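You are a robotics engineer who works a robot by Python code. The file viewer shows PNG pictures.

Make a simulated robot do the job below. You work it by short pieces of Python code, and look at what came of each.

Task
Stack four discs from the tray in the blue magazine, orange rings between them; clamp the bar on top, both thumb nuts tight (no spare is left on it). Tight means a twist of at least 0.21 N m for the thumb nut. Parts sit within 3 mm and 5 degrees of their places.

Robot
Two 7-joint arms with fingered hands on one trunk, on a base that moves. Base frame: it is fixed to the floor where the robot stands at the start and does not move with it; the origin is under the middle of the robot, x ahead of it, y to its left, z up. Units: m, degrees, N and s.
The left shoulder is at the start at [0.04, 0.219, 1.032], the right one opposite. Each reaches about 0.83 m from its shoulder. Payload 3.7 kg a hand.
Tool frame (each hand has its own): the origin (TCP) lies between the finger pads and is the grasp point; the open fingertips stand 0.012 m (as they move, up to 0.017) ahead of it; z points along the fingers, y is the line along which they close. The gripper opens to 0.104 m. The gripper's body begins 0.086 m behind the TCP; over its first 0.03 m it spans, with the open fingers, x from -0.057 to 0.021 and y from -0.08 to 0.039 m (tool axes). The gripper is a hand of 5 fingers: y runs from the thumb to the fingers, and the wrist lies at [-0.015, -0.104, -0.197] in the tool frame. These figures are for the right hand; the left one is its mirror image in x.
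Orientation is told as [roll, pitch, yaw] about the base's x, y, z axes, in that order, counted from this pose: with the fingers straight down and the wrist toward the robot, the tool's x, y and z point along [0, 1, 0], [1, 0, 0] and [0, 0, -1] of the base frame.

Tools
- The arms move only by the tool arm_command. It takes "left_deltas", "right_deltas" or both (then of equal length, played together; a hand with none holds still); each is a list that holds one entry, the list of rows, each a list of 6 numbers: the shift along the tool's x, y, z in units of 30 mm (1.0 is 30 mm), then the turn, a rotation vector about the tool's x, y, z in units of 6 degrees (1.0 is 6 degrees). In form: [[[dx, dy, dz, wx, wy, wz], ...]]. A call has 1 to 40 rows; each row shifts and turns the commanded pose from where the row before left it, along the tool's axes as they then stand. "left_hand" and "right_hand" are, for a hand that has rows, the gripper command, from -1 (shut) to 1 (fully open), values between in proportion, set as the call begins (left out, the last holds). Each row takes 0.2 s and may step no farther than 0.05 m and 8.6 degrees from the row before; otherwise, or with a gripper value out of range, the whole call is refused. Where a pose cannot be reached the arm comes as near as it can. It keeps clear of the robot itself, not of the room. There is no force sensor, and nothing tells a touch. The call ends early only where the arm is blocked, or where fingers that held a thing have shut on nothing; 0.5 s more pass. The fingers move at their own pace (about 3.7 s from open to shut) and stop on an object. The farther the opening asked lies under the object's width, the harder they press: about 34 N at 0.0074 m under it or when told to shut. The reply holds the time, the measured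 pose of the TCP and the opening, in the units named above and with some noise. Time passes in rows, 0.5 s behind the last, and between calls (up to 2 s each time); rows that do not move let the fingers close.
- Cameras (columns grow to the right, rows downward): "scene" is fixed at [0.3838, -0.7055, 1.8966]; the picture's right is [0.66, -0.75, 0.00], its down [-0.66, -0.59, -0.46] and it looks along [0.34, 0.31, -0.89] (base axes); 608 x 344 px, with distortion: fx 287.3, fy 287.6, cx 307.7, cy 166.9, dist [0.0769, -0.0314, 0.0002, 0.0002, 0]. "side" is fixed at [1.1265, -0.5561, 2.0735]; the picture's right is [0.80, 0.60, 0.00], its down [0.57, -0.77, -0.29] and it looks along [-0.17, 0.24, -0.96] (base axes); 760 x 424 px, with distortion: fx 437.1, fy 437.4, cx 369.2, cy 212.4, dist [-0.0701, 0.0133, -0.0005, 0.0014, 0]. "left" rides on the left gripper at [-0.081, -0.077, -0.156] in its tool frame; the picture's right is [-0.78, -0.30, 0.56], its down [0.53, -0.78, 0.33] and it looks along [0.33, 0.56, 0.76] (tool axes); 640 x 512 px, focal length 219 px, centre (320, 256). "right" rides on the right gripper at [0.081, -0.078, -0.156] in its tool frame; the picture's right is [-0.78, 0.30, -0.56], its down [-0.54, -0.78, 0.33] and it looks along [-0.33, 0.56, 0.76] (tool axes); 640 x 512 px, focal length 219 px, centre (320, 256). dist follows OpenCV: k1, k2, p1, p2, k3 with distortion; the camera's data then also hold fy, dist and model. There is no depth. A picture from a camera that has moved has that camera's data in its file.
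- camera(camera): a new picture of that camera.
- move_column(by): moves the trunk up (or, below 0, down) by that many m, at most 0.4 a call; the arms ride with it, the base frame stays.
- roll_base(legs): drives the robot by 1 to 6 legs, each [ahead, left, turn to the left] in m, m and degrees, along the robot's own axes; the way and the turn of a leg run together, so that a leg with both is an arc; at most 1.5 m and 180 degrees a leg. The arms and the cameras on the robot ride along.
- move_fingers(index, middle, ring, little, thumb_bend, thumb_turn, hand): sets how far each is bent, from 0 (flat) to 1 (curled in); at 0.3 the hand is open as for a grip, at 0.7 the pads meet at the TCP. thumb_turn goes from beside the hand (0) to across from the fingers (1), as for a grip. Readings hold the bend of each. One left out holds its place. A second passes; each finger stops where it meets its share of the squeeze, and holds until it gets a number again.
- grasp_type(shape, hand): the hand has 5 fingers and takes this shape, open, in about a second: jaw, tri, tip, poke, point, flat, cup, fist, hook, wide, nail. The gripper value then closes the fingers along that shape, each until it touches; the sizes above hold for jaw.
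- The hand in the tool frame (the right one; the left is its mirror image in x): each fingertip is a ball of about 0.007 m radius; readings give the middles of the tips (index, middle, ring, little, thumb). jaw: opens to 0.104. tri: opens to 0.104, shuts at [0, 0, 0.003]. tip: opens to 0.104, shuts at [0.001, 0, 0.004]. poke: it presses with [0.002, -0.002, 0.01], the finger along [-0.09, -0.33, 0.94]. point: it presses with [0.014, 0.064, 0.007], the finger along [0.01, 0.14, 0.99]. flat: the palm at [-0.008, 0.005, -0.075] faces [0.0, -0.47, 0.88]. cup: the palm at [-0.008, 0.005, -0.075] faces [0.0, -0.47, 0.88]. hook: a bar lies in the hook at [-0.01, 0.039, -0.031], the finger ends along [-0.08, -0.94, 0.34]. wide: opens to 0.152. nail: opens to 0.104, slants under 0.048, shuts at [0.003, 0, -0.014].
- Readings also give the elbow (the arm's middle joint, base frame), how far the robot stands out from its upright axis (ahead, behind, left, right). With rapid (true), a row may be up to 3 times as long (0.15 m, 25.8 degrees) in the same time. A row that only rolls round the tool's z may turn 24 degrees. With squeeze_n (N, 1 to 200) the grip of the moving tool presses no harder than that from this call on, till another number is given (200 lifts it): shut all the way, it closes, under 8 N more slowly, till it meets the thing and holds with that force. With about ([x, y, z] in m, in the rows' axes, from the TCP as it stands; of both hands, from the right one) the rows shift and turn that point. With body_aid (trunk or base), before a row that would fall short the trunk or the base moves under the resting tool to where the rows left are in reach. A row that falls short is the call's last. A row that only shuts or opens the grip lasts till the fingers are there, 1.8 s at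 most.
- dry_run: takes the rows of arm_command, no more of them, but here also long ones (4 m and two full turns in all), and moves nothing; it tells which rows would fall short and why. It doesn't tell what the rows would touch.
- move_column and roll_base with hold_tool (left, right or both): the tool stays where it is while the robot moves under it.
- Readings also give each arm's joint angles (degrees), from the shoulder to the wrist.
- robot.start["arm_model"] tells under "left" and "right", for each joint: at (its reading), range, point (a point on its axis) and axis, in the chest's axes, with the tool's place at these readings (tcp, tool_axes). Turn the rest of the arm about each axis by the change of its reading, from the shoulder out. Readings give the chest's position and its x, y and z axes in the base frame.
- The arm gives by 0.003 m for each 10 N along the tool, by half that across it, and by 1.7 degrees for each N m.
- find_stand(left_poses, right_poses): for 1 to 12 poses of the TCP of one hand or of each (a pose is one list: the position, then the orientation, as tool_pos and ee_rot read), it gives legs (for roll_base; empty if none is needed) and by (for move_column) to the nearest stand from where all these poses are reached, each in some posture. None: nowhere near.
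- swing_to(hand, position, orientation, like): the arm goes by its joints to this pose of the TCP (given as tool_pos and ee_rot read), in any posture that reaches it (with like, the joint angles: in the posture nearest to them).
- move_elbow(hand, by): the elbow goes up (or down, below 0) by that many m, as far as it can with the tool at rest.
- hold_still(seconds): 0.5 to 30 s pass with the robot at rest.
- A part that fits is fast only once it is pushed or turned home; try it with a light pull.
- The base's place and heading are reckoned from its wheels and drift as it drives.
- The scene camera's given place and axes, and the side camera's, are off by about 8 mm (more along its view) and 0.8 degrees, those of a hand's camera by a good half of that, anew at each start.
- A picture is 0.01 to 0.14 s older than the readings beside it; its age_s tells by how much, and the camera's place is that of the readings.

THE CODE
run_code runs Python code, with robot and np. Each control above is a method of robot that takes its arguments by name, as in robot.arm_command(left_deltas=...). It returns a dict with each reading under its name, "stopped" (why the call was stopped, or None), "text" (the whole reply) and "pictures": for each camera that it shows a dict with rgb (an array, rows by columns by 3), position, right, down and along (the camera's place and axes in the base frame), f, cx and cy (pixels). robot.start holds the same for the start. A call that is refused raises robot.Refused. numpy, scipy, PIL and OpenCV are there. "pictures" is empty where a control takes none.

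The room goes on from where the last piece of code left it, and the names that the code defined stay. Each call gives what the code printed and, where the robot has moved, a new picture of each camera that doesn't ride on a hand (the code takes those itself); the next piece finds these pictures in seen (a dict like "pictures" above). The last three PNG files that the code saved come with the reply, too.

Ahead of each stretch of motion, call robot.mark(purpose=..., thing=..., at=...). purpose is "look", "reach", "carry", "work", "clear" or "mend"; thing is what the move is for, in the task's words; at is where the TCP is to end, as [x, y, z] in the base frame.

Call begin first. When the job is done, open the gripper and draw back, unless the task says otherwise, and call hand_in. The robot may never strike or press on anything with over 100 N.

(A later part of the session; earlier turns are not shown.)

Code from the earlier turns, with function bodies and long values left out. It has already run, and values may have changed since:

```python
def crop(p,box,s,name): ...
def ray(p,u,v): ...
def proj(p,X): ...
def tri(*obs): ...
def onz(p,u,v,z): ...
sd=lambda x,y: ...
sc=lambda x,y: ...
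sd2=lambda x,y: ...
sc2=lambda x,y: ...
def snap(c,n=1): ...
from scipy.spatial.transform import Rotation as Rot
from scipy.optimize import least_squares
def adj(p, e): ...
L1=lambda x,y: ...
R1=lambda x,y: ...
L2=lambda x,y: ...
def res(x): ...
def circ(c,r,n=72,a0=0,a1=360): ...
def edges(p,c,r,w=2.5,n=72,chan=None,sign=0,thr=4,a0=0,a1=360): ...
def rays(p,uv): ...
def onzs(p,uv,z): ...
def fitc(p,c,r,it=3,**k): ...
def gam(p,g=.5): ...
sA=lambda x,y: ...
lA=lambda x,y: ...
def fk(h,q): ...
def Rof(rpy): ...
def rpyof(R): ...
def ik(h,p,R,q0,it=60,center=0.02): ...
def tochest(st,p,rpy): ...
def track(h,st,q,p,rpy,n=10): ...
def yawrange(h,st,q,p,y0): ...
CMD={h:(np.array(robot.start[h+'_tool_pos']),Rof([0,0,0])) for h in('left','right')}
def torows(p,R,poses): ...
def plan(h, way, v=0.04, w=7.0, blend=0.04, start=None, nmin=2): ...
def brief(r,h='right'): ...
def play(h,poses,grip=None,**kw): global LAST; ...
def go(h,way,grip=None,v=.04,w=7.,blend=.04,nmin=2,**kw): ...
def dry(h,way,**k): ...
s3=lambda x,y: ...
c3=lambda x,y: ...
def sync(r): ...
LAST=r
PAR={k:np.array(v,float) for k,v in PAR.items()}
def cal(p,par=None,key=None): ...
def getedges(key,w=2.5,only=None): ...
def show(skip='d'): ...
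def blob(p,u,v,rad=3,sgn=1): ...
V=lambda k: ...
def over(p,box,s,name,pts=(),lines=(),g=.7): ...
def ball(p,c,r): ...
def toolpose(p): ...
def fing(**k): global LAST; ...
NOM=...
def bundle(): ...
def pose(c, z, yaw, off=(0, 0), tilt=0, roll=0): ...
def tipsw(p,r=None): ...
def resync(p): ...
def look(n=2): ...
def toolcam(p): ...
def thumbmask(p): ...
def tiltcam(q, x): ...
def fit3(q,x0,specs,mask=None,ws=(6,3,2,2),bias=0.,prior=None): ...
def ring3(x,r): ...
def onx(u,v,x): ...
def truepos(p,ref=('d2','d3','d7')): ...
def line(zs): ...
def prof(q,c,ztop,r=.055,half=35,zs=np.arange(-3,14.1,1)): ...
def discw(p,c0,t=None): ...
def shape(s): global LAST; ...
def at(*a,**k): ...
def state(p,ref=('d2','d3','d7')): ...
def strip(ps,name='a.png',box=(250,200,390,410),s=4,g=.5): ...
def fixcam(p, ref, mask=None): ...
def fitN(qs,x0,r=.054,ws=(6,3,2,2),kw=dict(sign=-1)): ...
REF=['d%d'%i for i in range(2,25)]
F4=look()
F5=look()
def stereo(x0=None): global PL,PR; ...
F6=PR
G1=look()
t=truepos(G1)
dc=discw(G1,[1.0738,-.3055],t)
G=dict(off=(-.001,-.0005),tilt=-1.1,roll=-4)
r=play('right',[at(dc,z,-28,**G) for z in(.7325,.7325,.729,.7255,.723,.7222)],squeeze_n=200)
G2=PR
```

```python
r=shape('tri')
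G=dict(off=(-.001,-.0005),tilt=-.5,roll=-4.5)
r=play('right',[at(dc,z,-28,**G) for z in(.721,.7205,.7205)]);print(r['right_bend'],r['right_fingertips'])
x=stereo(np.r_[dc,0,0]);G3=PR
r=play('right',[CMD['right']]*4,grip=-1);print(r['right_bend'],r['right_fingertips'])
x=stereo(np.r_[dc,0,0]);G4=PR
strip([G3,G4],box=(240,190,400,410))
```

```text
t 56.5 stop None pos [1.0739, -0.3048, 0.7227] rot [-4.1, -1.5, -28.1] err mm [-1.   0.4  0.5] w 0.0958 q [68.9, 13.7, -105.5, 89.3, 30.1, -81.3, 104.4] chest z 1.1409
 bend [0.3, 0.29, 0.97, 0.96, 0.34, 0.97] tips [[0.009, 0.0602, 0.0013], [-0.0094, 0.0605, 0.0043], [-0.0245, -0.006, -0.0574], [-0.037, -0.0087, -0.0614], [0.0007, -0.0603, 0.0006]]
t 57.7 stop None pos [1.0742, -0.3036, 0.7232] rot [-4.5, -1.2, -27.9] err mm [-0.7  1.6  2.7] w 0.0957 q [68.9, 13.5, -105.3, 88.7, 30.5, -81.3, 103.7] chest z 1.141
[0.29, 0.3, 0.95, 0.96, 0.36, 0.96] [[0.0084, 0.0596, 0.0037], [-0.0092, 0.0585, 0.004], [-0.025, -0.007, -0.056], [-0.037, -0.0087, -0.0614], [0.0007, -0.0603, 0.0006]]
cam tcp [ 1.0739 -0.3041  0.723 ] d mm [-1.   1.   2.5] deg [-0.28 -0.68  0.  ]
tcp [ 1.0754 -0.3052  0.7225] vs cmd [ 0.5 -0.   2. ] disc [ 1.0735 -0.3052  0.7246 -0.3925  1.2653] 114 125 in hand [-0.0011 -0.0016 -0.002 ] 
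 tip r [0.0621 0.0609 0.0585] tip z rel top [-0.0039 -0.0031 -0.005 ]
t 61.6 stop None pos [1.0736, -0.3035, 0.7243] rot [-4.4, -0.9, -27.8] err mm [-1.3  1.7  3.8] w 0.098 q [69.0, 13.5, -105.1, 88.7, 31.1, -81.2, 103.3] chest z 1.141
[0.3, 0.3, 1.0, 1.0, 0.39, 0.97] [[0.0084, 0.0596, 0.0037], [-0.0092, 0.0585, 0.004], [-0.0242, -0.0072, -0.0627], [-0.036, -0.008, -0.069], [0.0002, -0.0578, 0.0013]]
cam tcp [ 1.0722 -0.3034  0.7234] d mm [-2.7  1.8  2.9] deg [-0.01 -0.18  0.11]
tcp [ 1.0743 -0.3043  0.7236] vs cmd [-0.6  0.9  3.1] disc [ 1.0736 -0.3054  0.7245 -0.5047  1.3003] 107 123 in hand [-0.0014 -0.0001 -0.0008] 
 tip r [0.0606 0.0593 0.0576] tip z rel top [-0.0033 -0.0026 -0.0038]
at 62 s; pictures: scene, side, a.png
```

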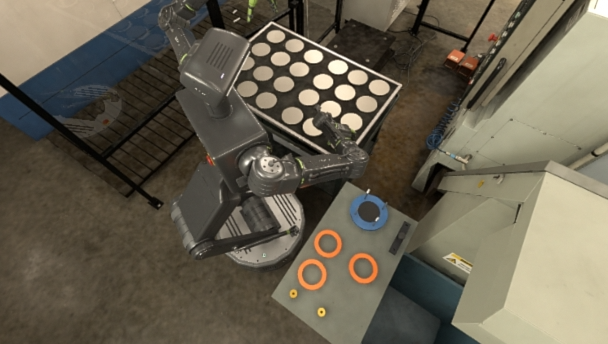

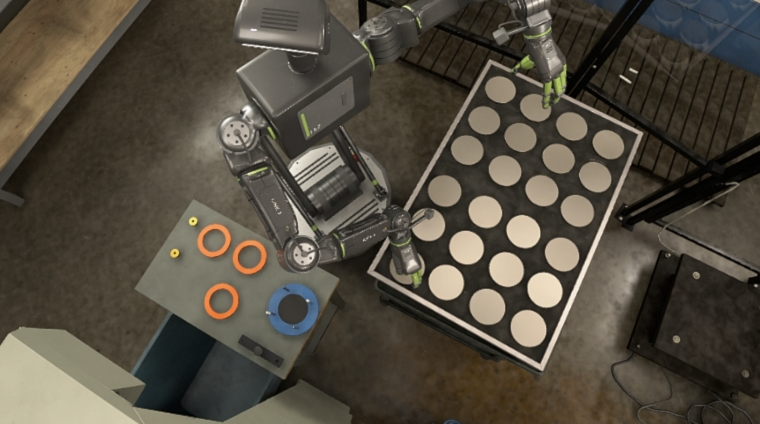

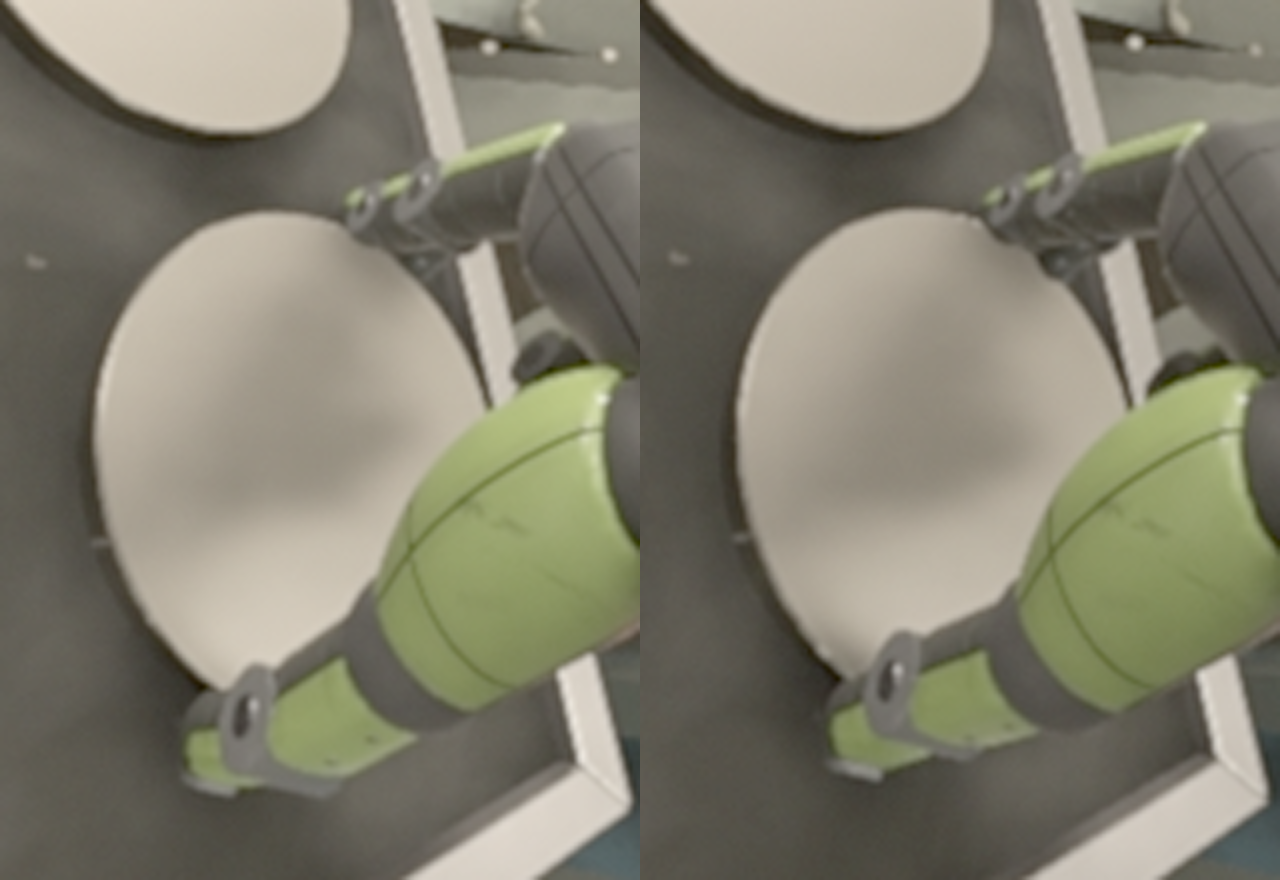

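```python
robot.mark(purpose='carry',thing='first disc to the magazine',at=[0.872,-0.621,0.745])
H=[]
for zs in([.7225,.724],[.7255],[.727],[.7285],[.730]):
    r=play('right',line(zs));print(r['right_bend'],r['right_fingertips'][:2],r['right_fingertips'][4])
    x=stereo(x);H.append(PR)
    if r['right_gripper_width']<.09 or r['right_bend'][0]>.33:break
strip([G4]+H[-3:],box=(250,200,380,410),s=3)
```

```text
t 62.2 stop None pos [1.0736, -0.3036, 0.7247] rot [-4.5, -0.8, -28.1] err mm [-1.3  1.6  0.7] w 0.0979 q [69.1, 13.5, -105.0, 88.8, 31.2, -81.5, 103.3] chest z 1.141
[0.3, 0.3, 1.0, 1.0, 0.39, 0.98] [[0.0084, 0.0596, 0.0037], [-0.0092, 0.0585, 0.004]] [0.0002, -0.0578, 0.0013]
cam tcp [ 1.0731 -0.3044  0.7233] d mm [-1.8  0.8 -0.7] deg [-0.04 -0.18 -0.07]
tcp [ 1.0744 -0.3044  0.724 ] vs cmd [-0.5  0.8 -0. ] disc [ 1.0735 -0.3052  0.7249 -0.4159  1.5662] 106 123 in hand [-0.0012 -0.0003 -0.0008] 
 tip r [0.0608 0.0595 0.0574] tip z rel top [-0.0031 -0.0024 -0.004 ]
t 62.7 stop None pos [1.0733, -0.3037, 0.7248] rot [-4.5, -0.8, -28.2] err mm [-1.6  1.5 -0.7] w 0.098 q [69.1, 13.5, -105.0, 88.9, 31.3, -81.6, 103.4] chest z 1.141
[0.3, 0.3, 1.0, 1.0, 0.39, 0.98] [[0.0084, 0.0596, 0.0037], [-0.0092, 0.0585, 0.004]] [0.0002, -0.0578, 0.0013]
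cam tcp [ 1.0732 -0.3043  0.7234] d mm [-1.7  0.9 -2.1] deg [-0.02 -0.15 -0.16]
tcp [ 1.0744 -0.3043  0.7241] vs cmd [-0.5  0.8 -1.4] disc [ 1.0737 -0.3055  0.7244 -0.4544  1.3516] 107 123 in hand [-0.0013 -0.0001 -0.0002] 
 tip r [0.0605 0.0592 0.0577] tip z rel top [-0.0028 -0.002  -0.0033]
t 63.1 stop None pos [1.0732, -0.3037, 0.7251] rot [-4.5, -0.7, -28.2] err mm [-1.7  1.5 -1.9] w 0.098 q [69.1, 13.5, -104.9, 89.0, 31.4, -81.7, 103.3] chest z 1.1411
[0.3, 0.3, 1.0, 1.0, 0.39, 0.98] [[0.0084, 0.0596, 0.0037], [-0.0085, 0.0591, 0.0038]] [0.0002, -0.0578, 0.0013]
cam tcp [ 1.0742 -0.3037  0.7264] d mm [-0.7  1.4 -0.6] deg [-0.1   0.05 -0.07]
tcp [ 1.0743 -0.3043  0.7245] vs cmd [-0.6  0.8 -2.5] disc [ 1.0737 -0.3056  0.7245 -0.5979  1.6331] 106 123 in hand [-0.0014  0.0001  0.0001] 
 tip r [0.0604 0.0596 0.0578] tip z rel top [-0.0023 -0.0015 -0.003 ]
t 63.8 stop None pos [1.0792, -0.3068, 0.7352] rot [-4.4, -0.7, -28.2] err mm [ 4.3 -1.6  6.7] w 0.0527 q [70.0, 13.9, -104.1, 89.4, 32.2, -81.9, 102.4] chest z 1.1414
[0.4, 0.43, 1.0, 1.0, 0.61, 1.0] [[0.0092, 0.0425, 0.0072], [-0.0091, 0.0418, 0.0044]] [-0.0022, -0.0193, 0.0025]
cam tcp [ 1.0793 -0.3058  0.7343] d mm [ 4.4 -0.7  5.8] deg [ 0.1  -0.17 -0.12]
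tcp [ 1.0799 -0.3059  0.7349] vs cmd [ 5.  -0.7  6.4] disc [ 1.07   -0.3043  0.7265 -3.1057 -2.7205] 105 152 in hand [-0.0027 -0.0096  0.0085] 
 tip r [0.0534 0.0519 0.0094] tip z rel top [-0.0021  0.0016  0.0065]
at 64 s; pictures: scene, side, a.png
```

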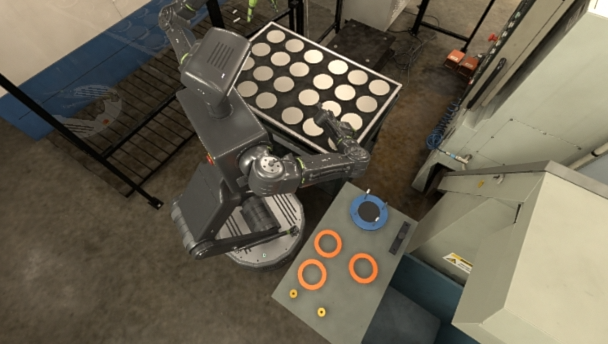

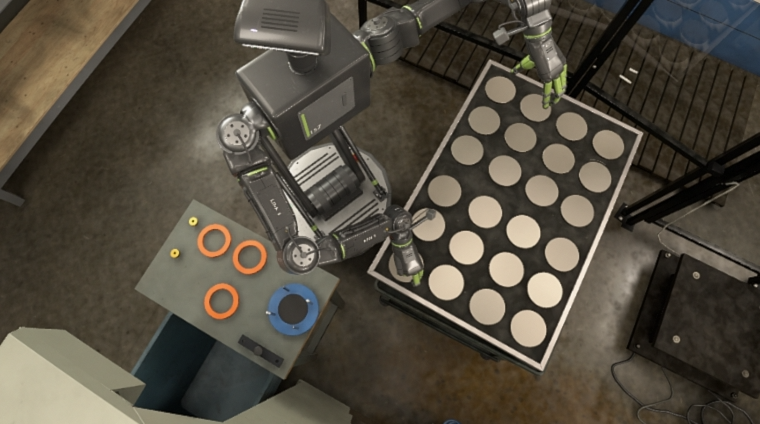

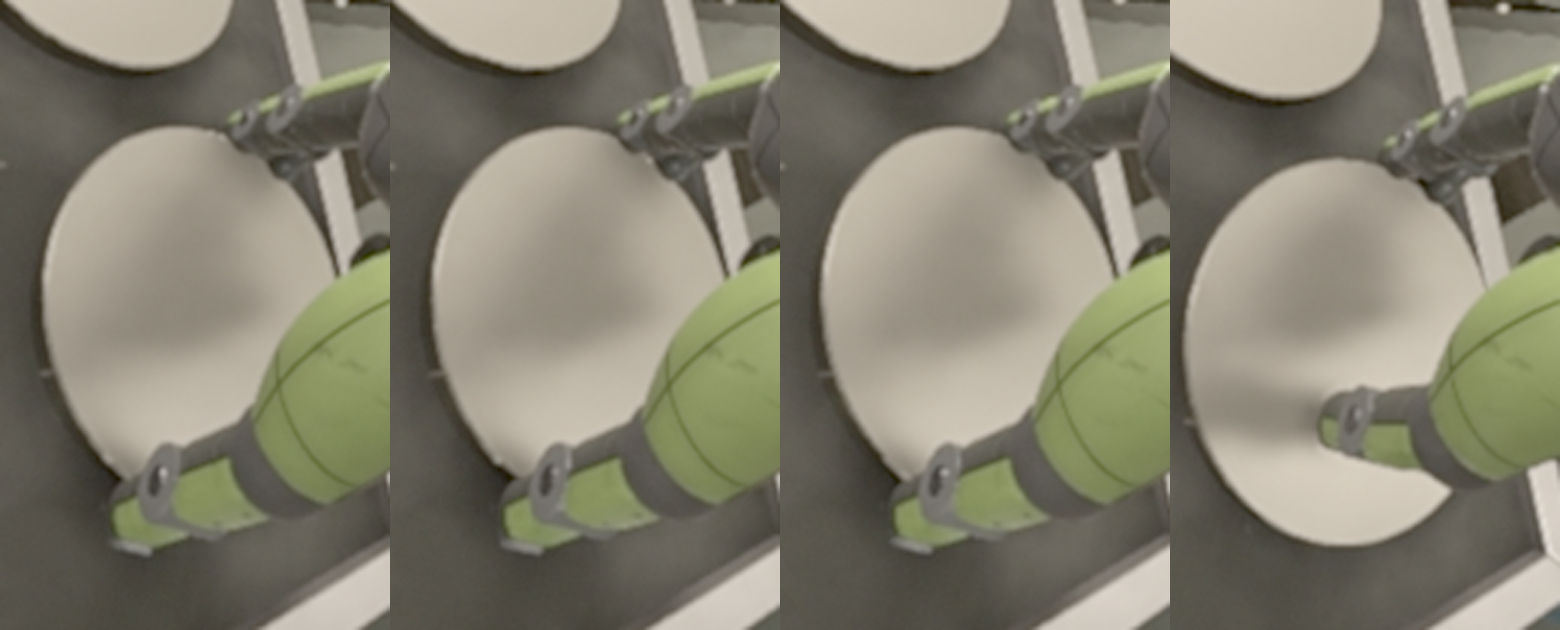

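```python
x=stereo(np.r_[1.07,-.304,.724,0,0])
qr=fixcam(PR,REF);ql=fixcam(PL,REF)
over(qr,(220,200,420,410),5,'a.png',[],[ring3(x,.054)],g=.45);over(ql,(530,100,640,220),9,'b.png',[],[ring3(x,.054)],g=.45)
print(np.abs(PR['fl']-H[-1]['fl']).mean(),np.abs(H[0]['fl']-H[1]['fl']).mean())
```

```text
cam tcp [ 1.0793 -0.3058  0.7343] d mm [ 4.4 -0.7  5.8] deg [ 0.1  -0.17 -0.12]
tcp [ 1.0799 -0.3059  0.7349] vs cmd [ 5.  -0.7  6.4] disc [ 1.07   -0.3043  0.7265 -3.1167 -2.6767] 103 152 in hand [-0.0027 -0.0096  0.0085] 
 tip r [0.0534 0.0519 0.0094] tip z rel top [-0.002   0.0017  0.0065]
2.0248265584309895 3.0270116170247396
at 64 s; pictures: a.png, b.png
```

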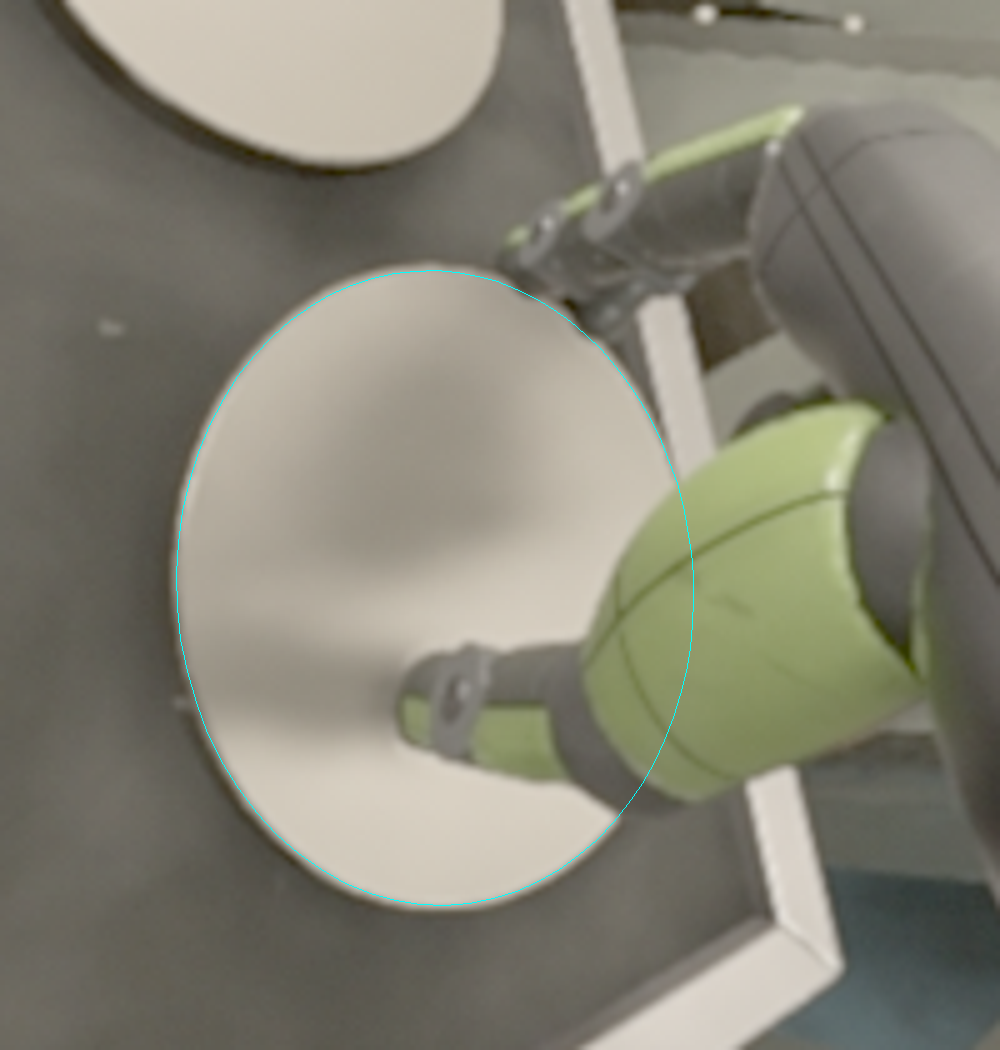

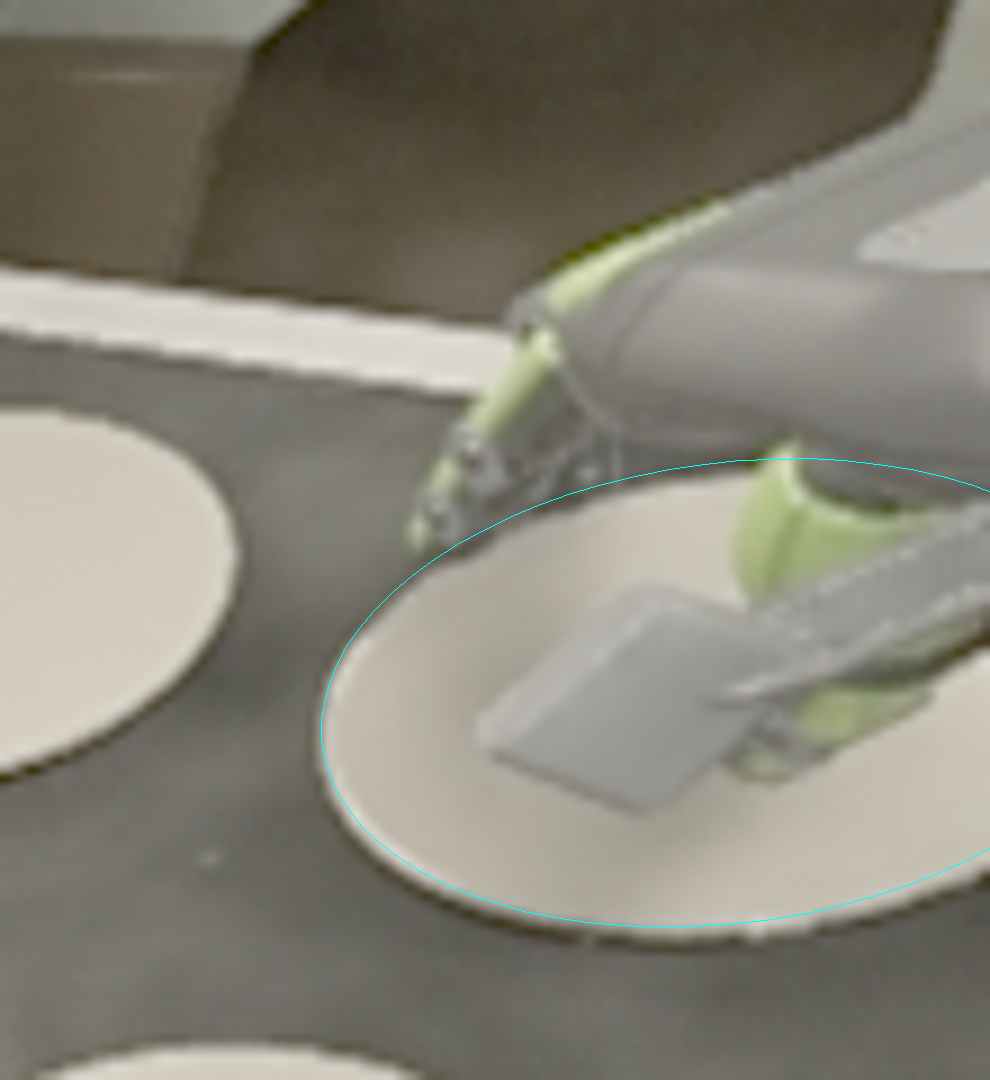

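```python
robot.mark(purpose='mend',thing='first disc, fingers reopened',at=[1.075,-.305,.729])
r=fing(index=.24,middle=.245,thumb_bend=.22,thumb_turn=.97)
K1=look();K1l=snap('left',2);t=truepos(K1)
strip([K1],box=(200,190,420,450));over(cal(K1l),(530,100,640,220),7,'b.png',g=.45)
```

```text
t 65.1 stop None pos [1.0739, -0.3035, 0.7299] rot [-4.7, -0.7, -28.0] err mm [-1.   1.7  1.4] w 0.12 q [69.4, 13.7, -104.8, 89.4, 31.5, -81.9, 103.1] chest z 1.1411
 bend [0.26, 0.24, 1.0, 1.0, 0.12, 0.95] tips [[0.0068, 0.064, 0.0009], [-0.0091, 0.0686, 0.0028], [-0.0251, -0.003, -0.0656], [-0.0371, -0.0063, -0.0711], [0.0056, -0.0714, -0.0035]]
cam tcp [ 1.0739 -0.3049  0.7287] d mm [-1.   0.2  0.2] deg [-0.18 -0.13  0.13]
true tcp [ 1.0745 -0.3046  0.7282] vs cmd mm [-0.4  0.6 -0.3]
at 65 s; pictures: scene, side, a.png, b.png
```

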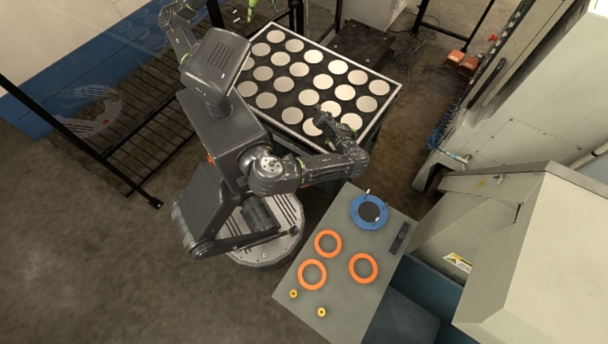

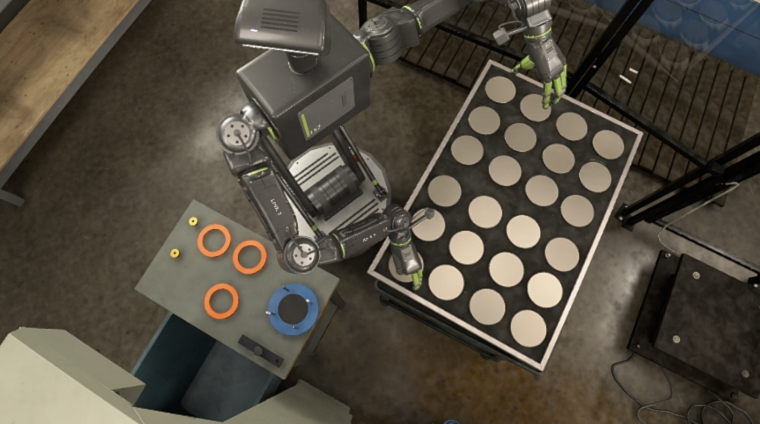

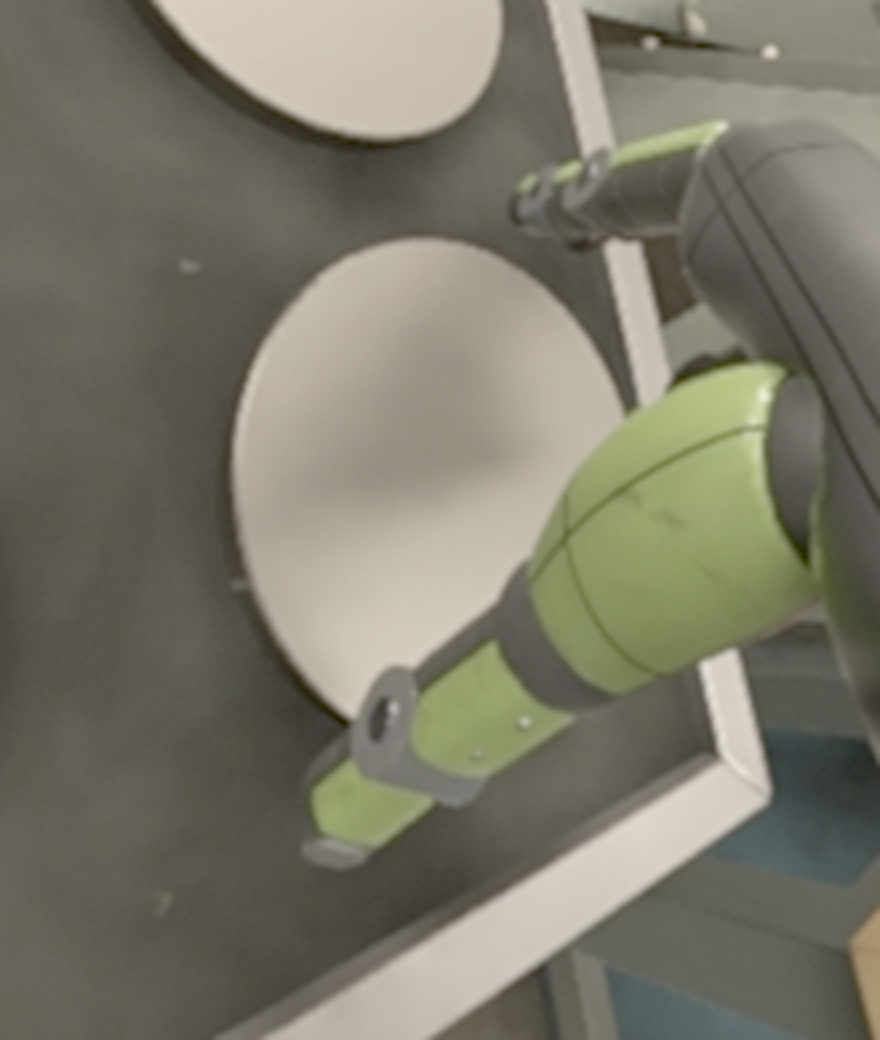

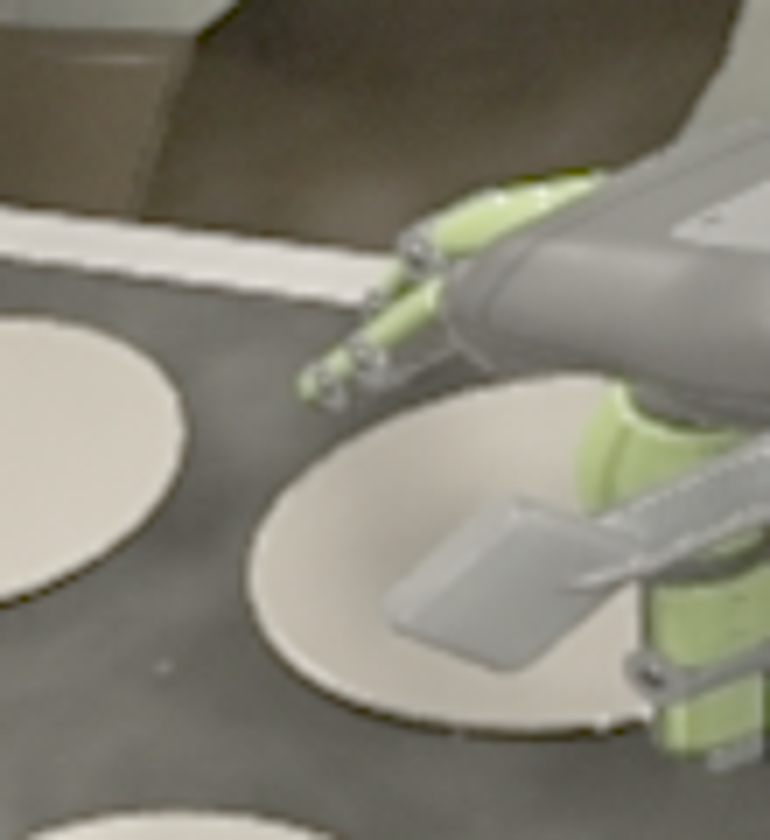

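```python
dc=discw(K1,[1.07,-.304],t);print(dc)
ST=(.6059,-.1504,-14.5,1.142)
qn=LAST['right_joint angles']
for n,p in[('d1',dc[:2]),('d2',PAR['d2']),('d3',PAR['d3']),('d4',PAR['d4']),('d7',PAR['d7']),('on d2',[1.157,-.283])]:
    print(n,p,yawrange('right',ST,qn,np.r_[p,.725],10))
print(LAST['text'])
```

```text
[ 1.0679 -0.3034  0.7235]
d1 [ 1.0679 -0.3034] [(-70, array([  39.,   -1.,  -60.,   75.,   -2., -109.,  105.])), (140, array([  66.,   -6.,  -75.,   20.,   94.,  -97., -132.]))]
d2 [ 1.1987 -0.2731] [(-50, array([ 60., -15., -73.,  32.,  16., -75.,  91.])), (60, array([ 65.,  -8., -58.,  13.,  87., -55., -71.]))]
d3 [ 1.0475 -0.1548] [(-60, array([  41.,  -18.,  -71.,   64.,   -2., -108.,  110.])), (130, array([  61.,  -12.,  -76.,   32.,   95.,  -85., -106.]))]
d4 [ 1.0258 -0.0283] [(-10, array([ 41., -20., -84.,  69.,   3., -86.,  81.])), (110, array([ 57., -20., -78.,  39.,  89., -67., -76.]))]
d7 [ 1.1882 -0.1439] [(-10, array([ 58., -17., -79.,  40.,  21., -60.,  66.])), (50, array([ 61., -14., -72.,  29.,  75., -44., -33.]))]
on d2 [1.157, -0.283] [(-70, array([ 57., -14., -70.,  38.,  14., -91., 108.])), (80, array([ 62.,  -2., -60.,  23.,  90., -68., -84.]))]
time: 65.1
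left_tool_pos: [1.0771, 0.1627, 1.1401]
left_ee_rot: [0.0, -0.1, -14.8]
left_gripper_width: 0.1037
left_shape: jaw
left_bend: [0.3, 0.3, 0.3, 0.3, 0.3, 0.97]
left_fingertips: [[-0.0068, 0.0578, 0.0035], [0.0112, 0.0587, 0.0032], [0.0286, 0.0598, 0.0001], [0.0427, 0.0579, -0.0191], [-0.0003, -0.0594, 0.0012]]
left_joint angles: [113.2, 88.2, -72.7, 111.8, -88.9, 93.2, -156.8]
left_elbow: [0.8023, 0.349, 1.1601]
right_tool_pos: [1.0739, -0.3035, 0.7299]
right_ee_rot: [-4.7, -0.7, -28.0]
right_gripper_width: 0.12
right_shape: fingers
right_bend: [0.26, 0.24, 1.0, 1.0, 0.12, 0.95]
right_fingertips: [[0.0068, 0.064, 0.0009], [-0.0091, 0.0686, 0.0028], [-0.0251, -0.003, -0.0656], [-0.0371, -0.0063, -0.0711], [0.0056, -0.0714, -0.0035]]
right_joint angles: [69.4, 13.7, -104.8, 89.4, 31.5, -81.9, 103.1]
right_elbow: [0.8538, -0.5006, 1.0274]
trunk travel left (down, up): [-0.379, 0.092]
robot x, y, heading: [0.604, -0.1509, -14.6]
stands out: [0.572, 0.357, 0.6, 0.34]
chest position: [0.6057, -0.1506, 1.1411]
chest axes: [[0.9685, -0.2489, -0.0013], [0.2489, 0.9685, -0.0019], [0.0018, 0.0015, 1.0]]
at 65 s; pictures: none, as the robot has not moved
```

```python
PAR['d1']=dc[:2].copy();d1=dc[:2].copy();d2=PAR['d2'].copy()
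robot.mark(purpose='reach',thing='disc behind the corner disc',at=[1.19,-.27,.7235])
G=dict(off=(-.0065,.010),tilt=.3,roll=0)
r=go('right',[np.r_[CMD['right'][0]+[0,0,.02],-3,-.5,-26],pose(d2,.745,19,**G)],v=.03,blend=.02,squeeze_n=16)
r=fing(index=.15,middle=.2,thumb_bend=.33,thumb_turn=1.0)
K2=look();t=truepos(K2,('d2','d7','d8','d9'))
strip([K2],box=(200,160,420,450))
```

```text
t 67.4 stop None pos [1.186, -0.2688, 0.7448] rot [-0.2, 0.6, 18.9] err mm [-1.2  1.4 -0.2] w 0.1194 q [76.7, 8.8, -107.6, 62.0, 63.0, -34.6, 38.5] chest z 1.1406
t 68.4 stop None pos [1.1858, -0.2689, 0.7448] rot [-0.2, 0.6, 18.8] err mm [-1.4  1.3 -0.2] w 0.1198 q [76.6, 8.9, -107.6, 62.1, 62.8, -34.6, 38.8] chest z 1.1407
 bend [0.16, 0.2, 1.0, 1.0, 0.32, 0.97] tips [[0.0078, 0.0776, -0.0067], [-0.0112, 0.0763, 0.0], [-0.0251, -0.003, -0.0656], [-0.0371, -0.0063, -0.0711], [0.0005, -0.0559, 0.0022]]
cam tcp [ 1.1861 -0.2687  0.7451] d mm [-1.1  1.6  0.1] deg [-0.25  0.21 -0.22]
true tcp [ 1.1867 -0.2693  0.7451] vs cmd mm [-0.4  0.9  0.1]
at 68 s; pictures: scene, side, a.png
```

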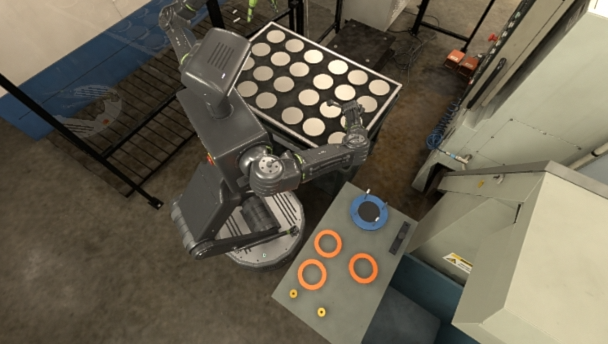

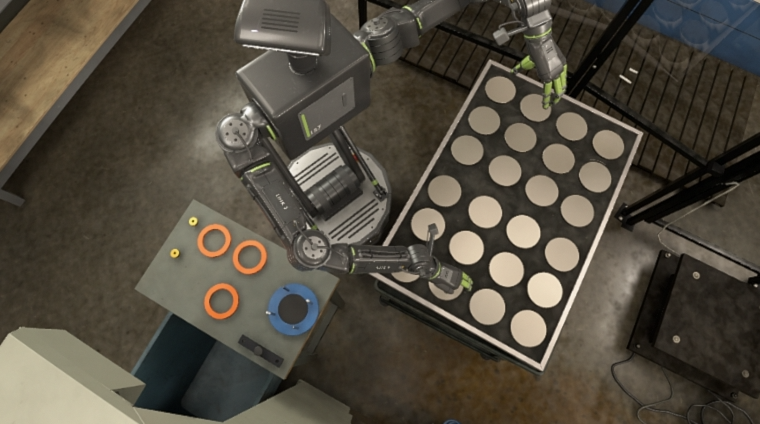

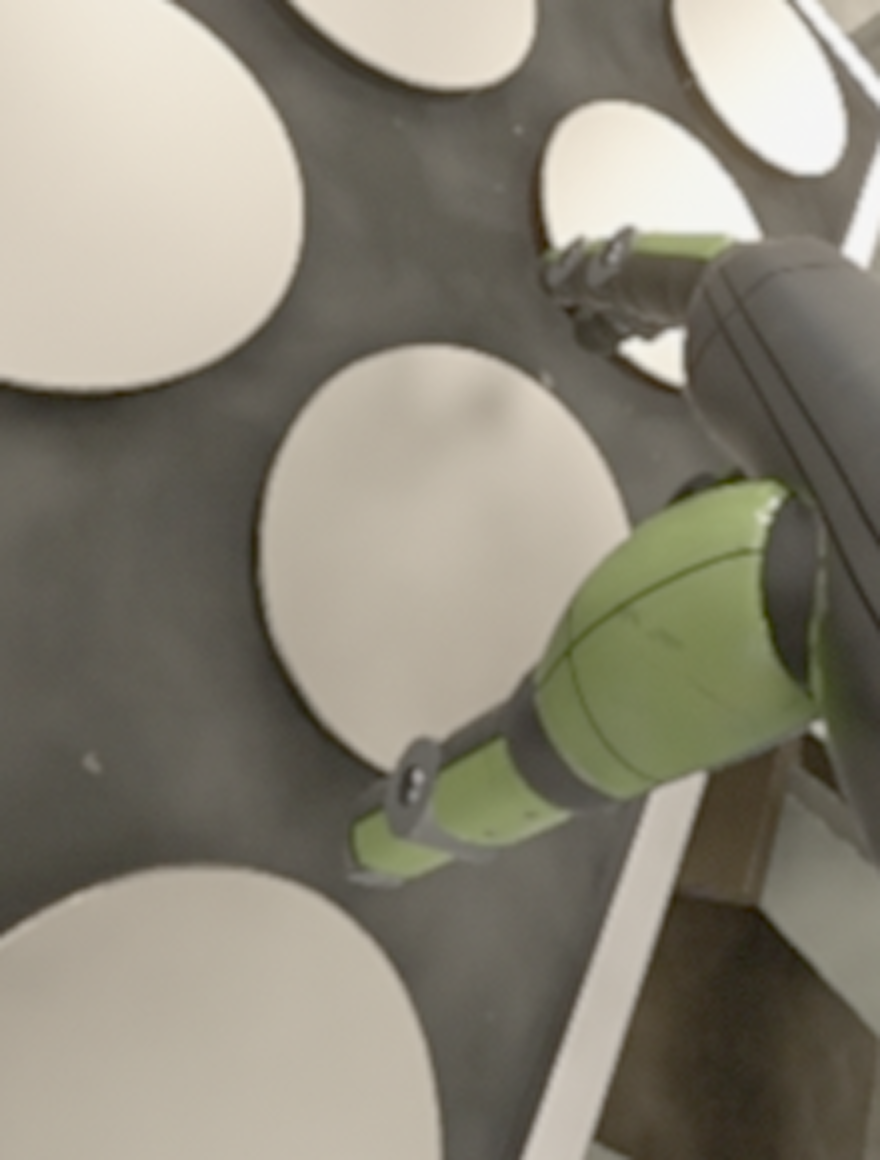

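```python
REF=['d%d'%i for i in range(3,25)]
r=go('right',[pose(d2,.7235,19,**G)],v=.012)
r=fing(middle=.40,thumb_bend=.45)
x=stereo(np.r_[d2,.724,0,0]);K3=PR
strip([K3],box=(200,160,420,450),s=3);over(cal(PL),(440,100,640,220),6,'b.png',g=.45)
```

```text
t 69.8 stop None pos [1.1848, -0.2679, 0.7234] rot [-0.2, 0.6, 18.8] err mm [-2.4  2.3 -0.1] w 0.1217 q [74.0, 7.6, -107.7, 58.7, 62.0, -32.7, 37.8] chest z 1.1407
t 71.1 stop None pos [1.1855, -0.2696, 0.7243] rot [-0.3, 0.3, 19.1] err mm [-1.7  0.6  0.8] w 0.1119 q [73.9, 7.8, -107.8, 59.0, 62.0, -32.4, 37.4] chest z 1.1412
 bend [0.14, 0.23, 1.0, 1.0, 0.44, 0.98] tips [[0.0092, 0.0793, -0.0079], [-0.0117, 0.0707, 0.0038], [-0.0251, -0.003, -0.0656], [-0.0371, -0.0063, -0.0711], [0.0003, -0.0467, 0.0032]]
cam tcp [ 1.1848 -0.2693  0.7241] d mm [-2.4  0.9  0.6] deg [-0.31  0.05  0.29]
tcp [ 1.1849 -0.2697  0.7233] vs cmd [-2.3  0.6 -0.2] disc [ 1.2006 -0.2732  0.7193  3.922  -0.3873] 118 142 in hand [-0.0085  0.0138  0.004 ] 
 tip r [0.0684 0.057  0.0611] tip z rel top [ 0.0083 -0.0017  0.0024]
at 71 s; pictures: scene, side, a.png, b.png
```

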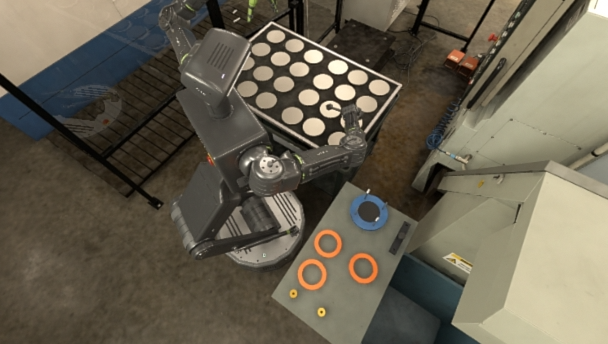

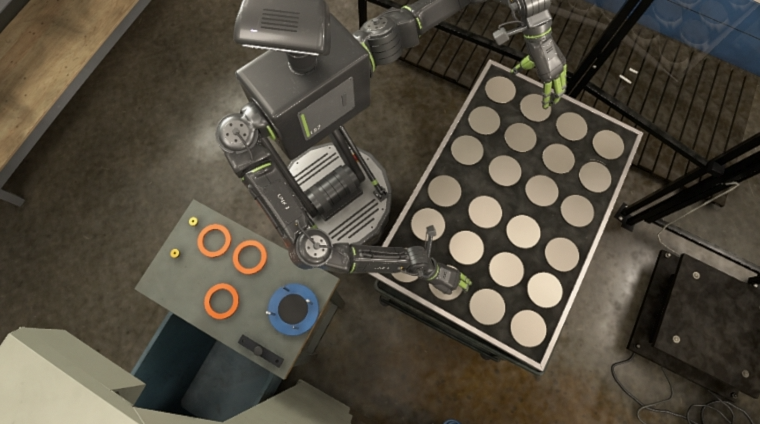

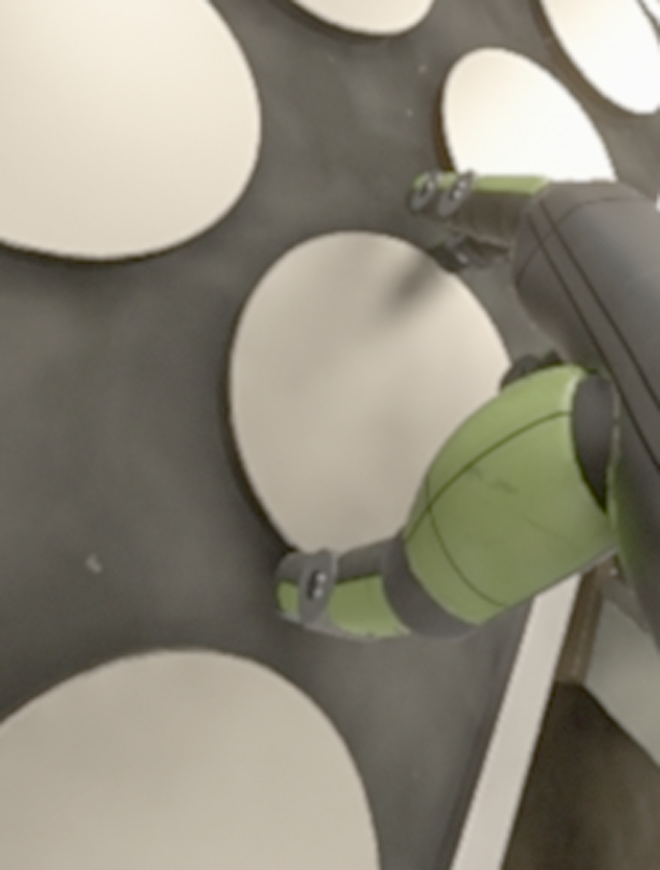

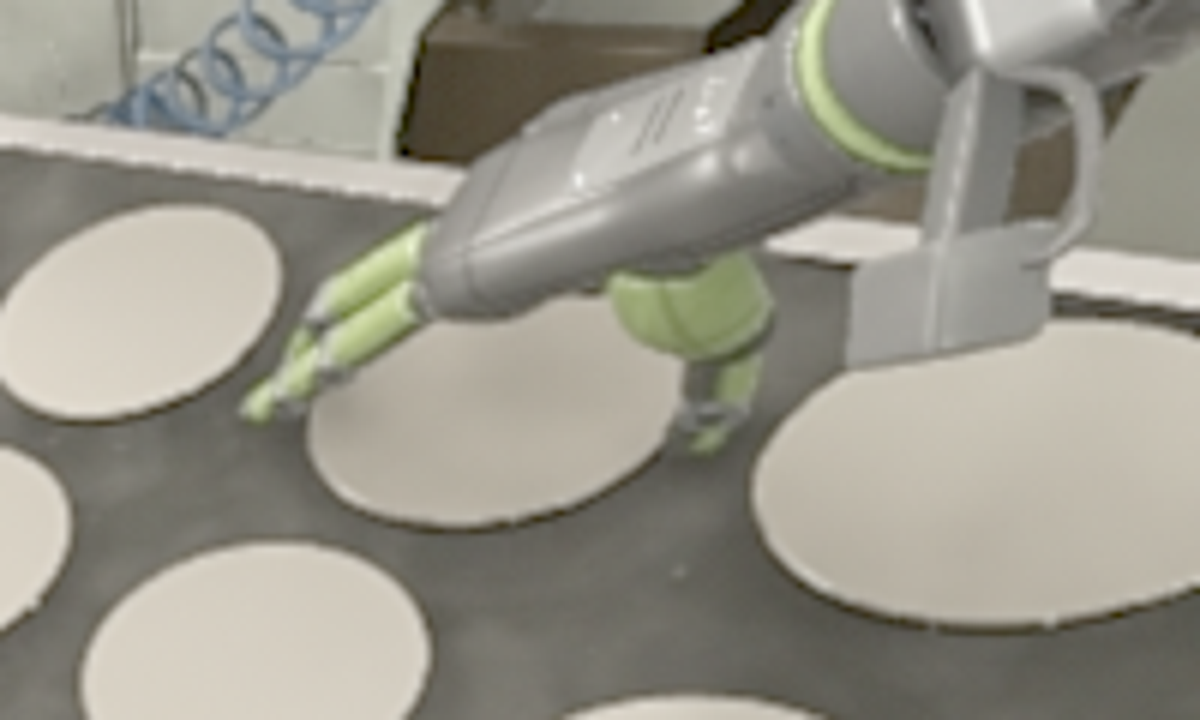

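```python
def about(pose0,pt,ang,shift=(0,0,0)):
    p,R=pose0;ax=np.array([np.cos(np.radians(6)),np.sin(np.radians(6)),0]);R2=R@Rot.from_rotvec(ax*ang,degrees=True).as_matrix()
    return p+R@pt-R2@pt+shift,R2
def fitN(qs,x0,r=.054,ws=(6,3,2,2),kw=dict(sign=-1),axis=None):
    x=np.array(x0,float)
    for w in ws:
        Es=[]
        for q,mask,b in qs:
            o=tiltcam(q,x);e=edges(o,[0,0,0],r,w=min(w,3) if 'dist' in q else w,n=120,**kw)
            if len(e)==0:continue
            if mask is not None:e=e[mask[e[:,1].round().astype(int),e[:,0].round().astype(int)]==0]
            f=lambda uv:np.linalg.norm(onzs(o,uv,0)[:,:2],axis=1)
            Es.append((q,e,.1/np.hypot(f(e+[.1,0])-f(e),f(e+[0,.1])-f(e)),b))
        s=least_squares(lambda x:np.concatenate([(np.linalg.norm(onzs(tiltcam(q,x),e,0)[:,:2],axis=1)-r)*g-b for q,e,g,b in Es]+([np.ones(30)*.3*(x[3:]@axis)] if axis is not None else [])),x,loss='cauchy',f_scale=.3*w/2,x_scale=[.001]*3+[1,1]);x=s.x
    return x,int((np.abs(s.fun)<.6).sum()),len(s.fun)
def handpose(qr):
    C=np.stack([qr['right'],qr['down'],qr['along']],1);tc=adj(NOM['right'],PAR['m_right']);tR=C@np.stack([tc['right'],tc['down'],tc['along']]);return qr['position']-tR@tc['position'],tR
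def stereo(x0=None,ang=0,level=True,dz=.003):
    global PR,PL,QR,QL
    PR=look();PL=snap('left',2);QR=qr=fixcam(PR,REF);QL=ql=fixcam(PL,REF);t,tR=handpose(qr)
    tips=t+np.array(LAST['right_fingertips'])@tR.T
    if x0 is None:x0=np.r_[(tips[1]+tips[4])/2+[0,0,dz],ang*tR[:2,0]]
    u=(tips[1]-tips[4])[:2];u/=np.linalg.norm(u)
    x,ni,n=fitN([(qr,thumbmask(PR),.5),(ql,None,.37)],x0,ws=(8,4,2,2),axis=u if level else None);Rd=Rot.from_rotvec([x[3],x[4],0],degrees=True).as_matrix()
    rel=(tips-x[:3])@Rd
    print('tcp',t,'vs cmd',np.round((t-CMD['right'][0])*1e3,1),'disc',x,ni,n,'in hand',tR.T@(x[:3]-t),'\n tip r',np.linalg.norm(rel[[0,1,4],:2],axis=1),'tip z rel top',rel[[0,1,4],2],'tip z',tips[[0,1,4],2])
    over(qr,(200,160,420,450),3,'a.png',[],[ring3(x,.054)],g=.5);over(ql,(440,90,640,300),4,'b.png',[],[ring3(x,.054)],g=.45);return x
P0=CMD['right'];MT=np.array([-.0117,.0707,.003])
robot.mark(purpose='carry',thing='disc, up onto its neighbour to free its edge',at=[1.097,-.29,.733])
r=play('right',[about(P0,MT,a) for a in(1,2.5,4.5,6,7)]);print(r['right_bend'],r['right_fingertips'])
x=stereo(ang=6)
```

```text
t 72.6 stop None pos [1.1889, -0.2681, 0.7324] rot [0.7, 6.6, 19.2] err mm [0.8 1.9 0.2] w 0.1084 q [74.7, 4.0, -105.0, 51.3, 75.7, -39.1, 23.8] chest z 1.14
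[0.14, 0.25, 1.0, 1.0, 0.48, 0.98] [[0.0092, 0.0793, -0.0079], [-0.0135, 0.0683, 0.0033], [-0.0251, -0.003, -0.0656], [-0.0371, -0.0063, -0.0711], [-0.0012, -0.043, 0.0028]]
cam tcp [ 1.1882 -0.2688  0.7332] d mm [0.1 1.2 1.1] deg [ 0.14 -0.48  0.23]
tcp [ 1.1892 -0.2683  0.7329] vs cmd [1.1 1.7 0.7] disc [ 1.1986 -0.2735  0.7236  0.0681  0.157 ] 171 189 in hand [-0.0081  0.0082  0.0083] 
 tip r [0.0745 0.0605 0.0506] tip z rel top [ 0.008  -0.0021  0.0115] tip z [0.7315 0.7213 0.7352]
at 73 s; pictures: scene, side, a.png, b.png
```

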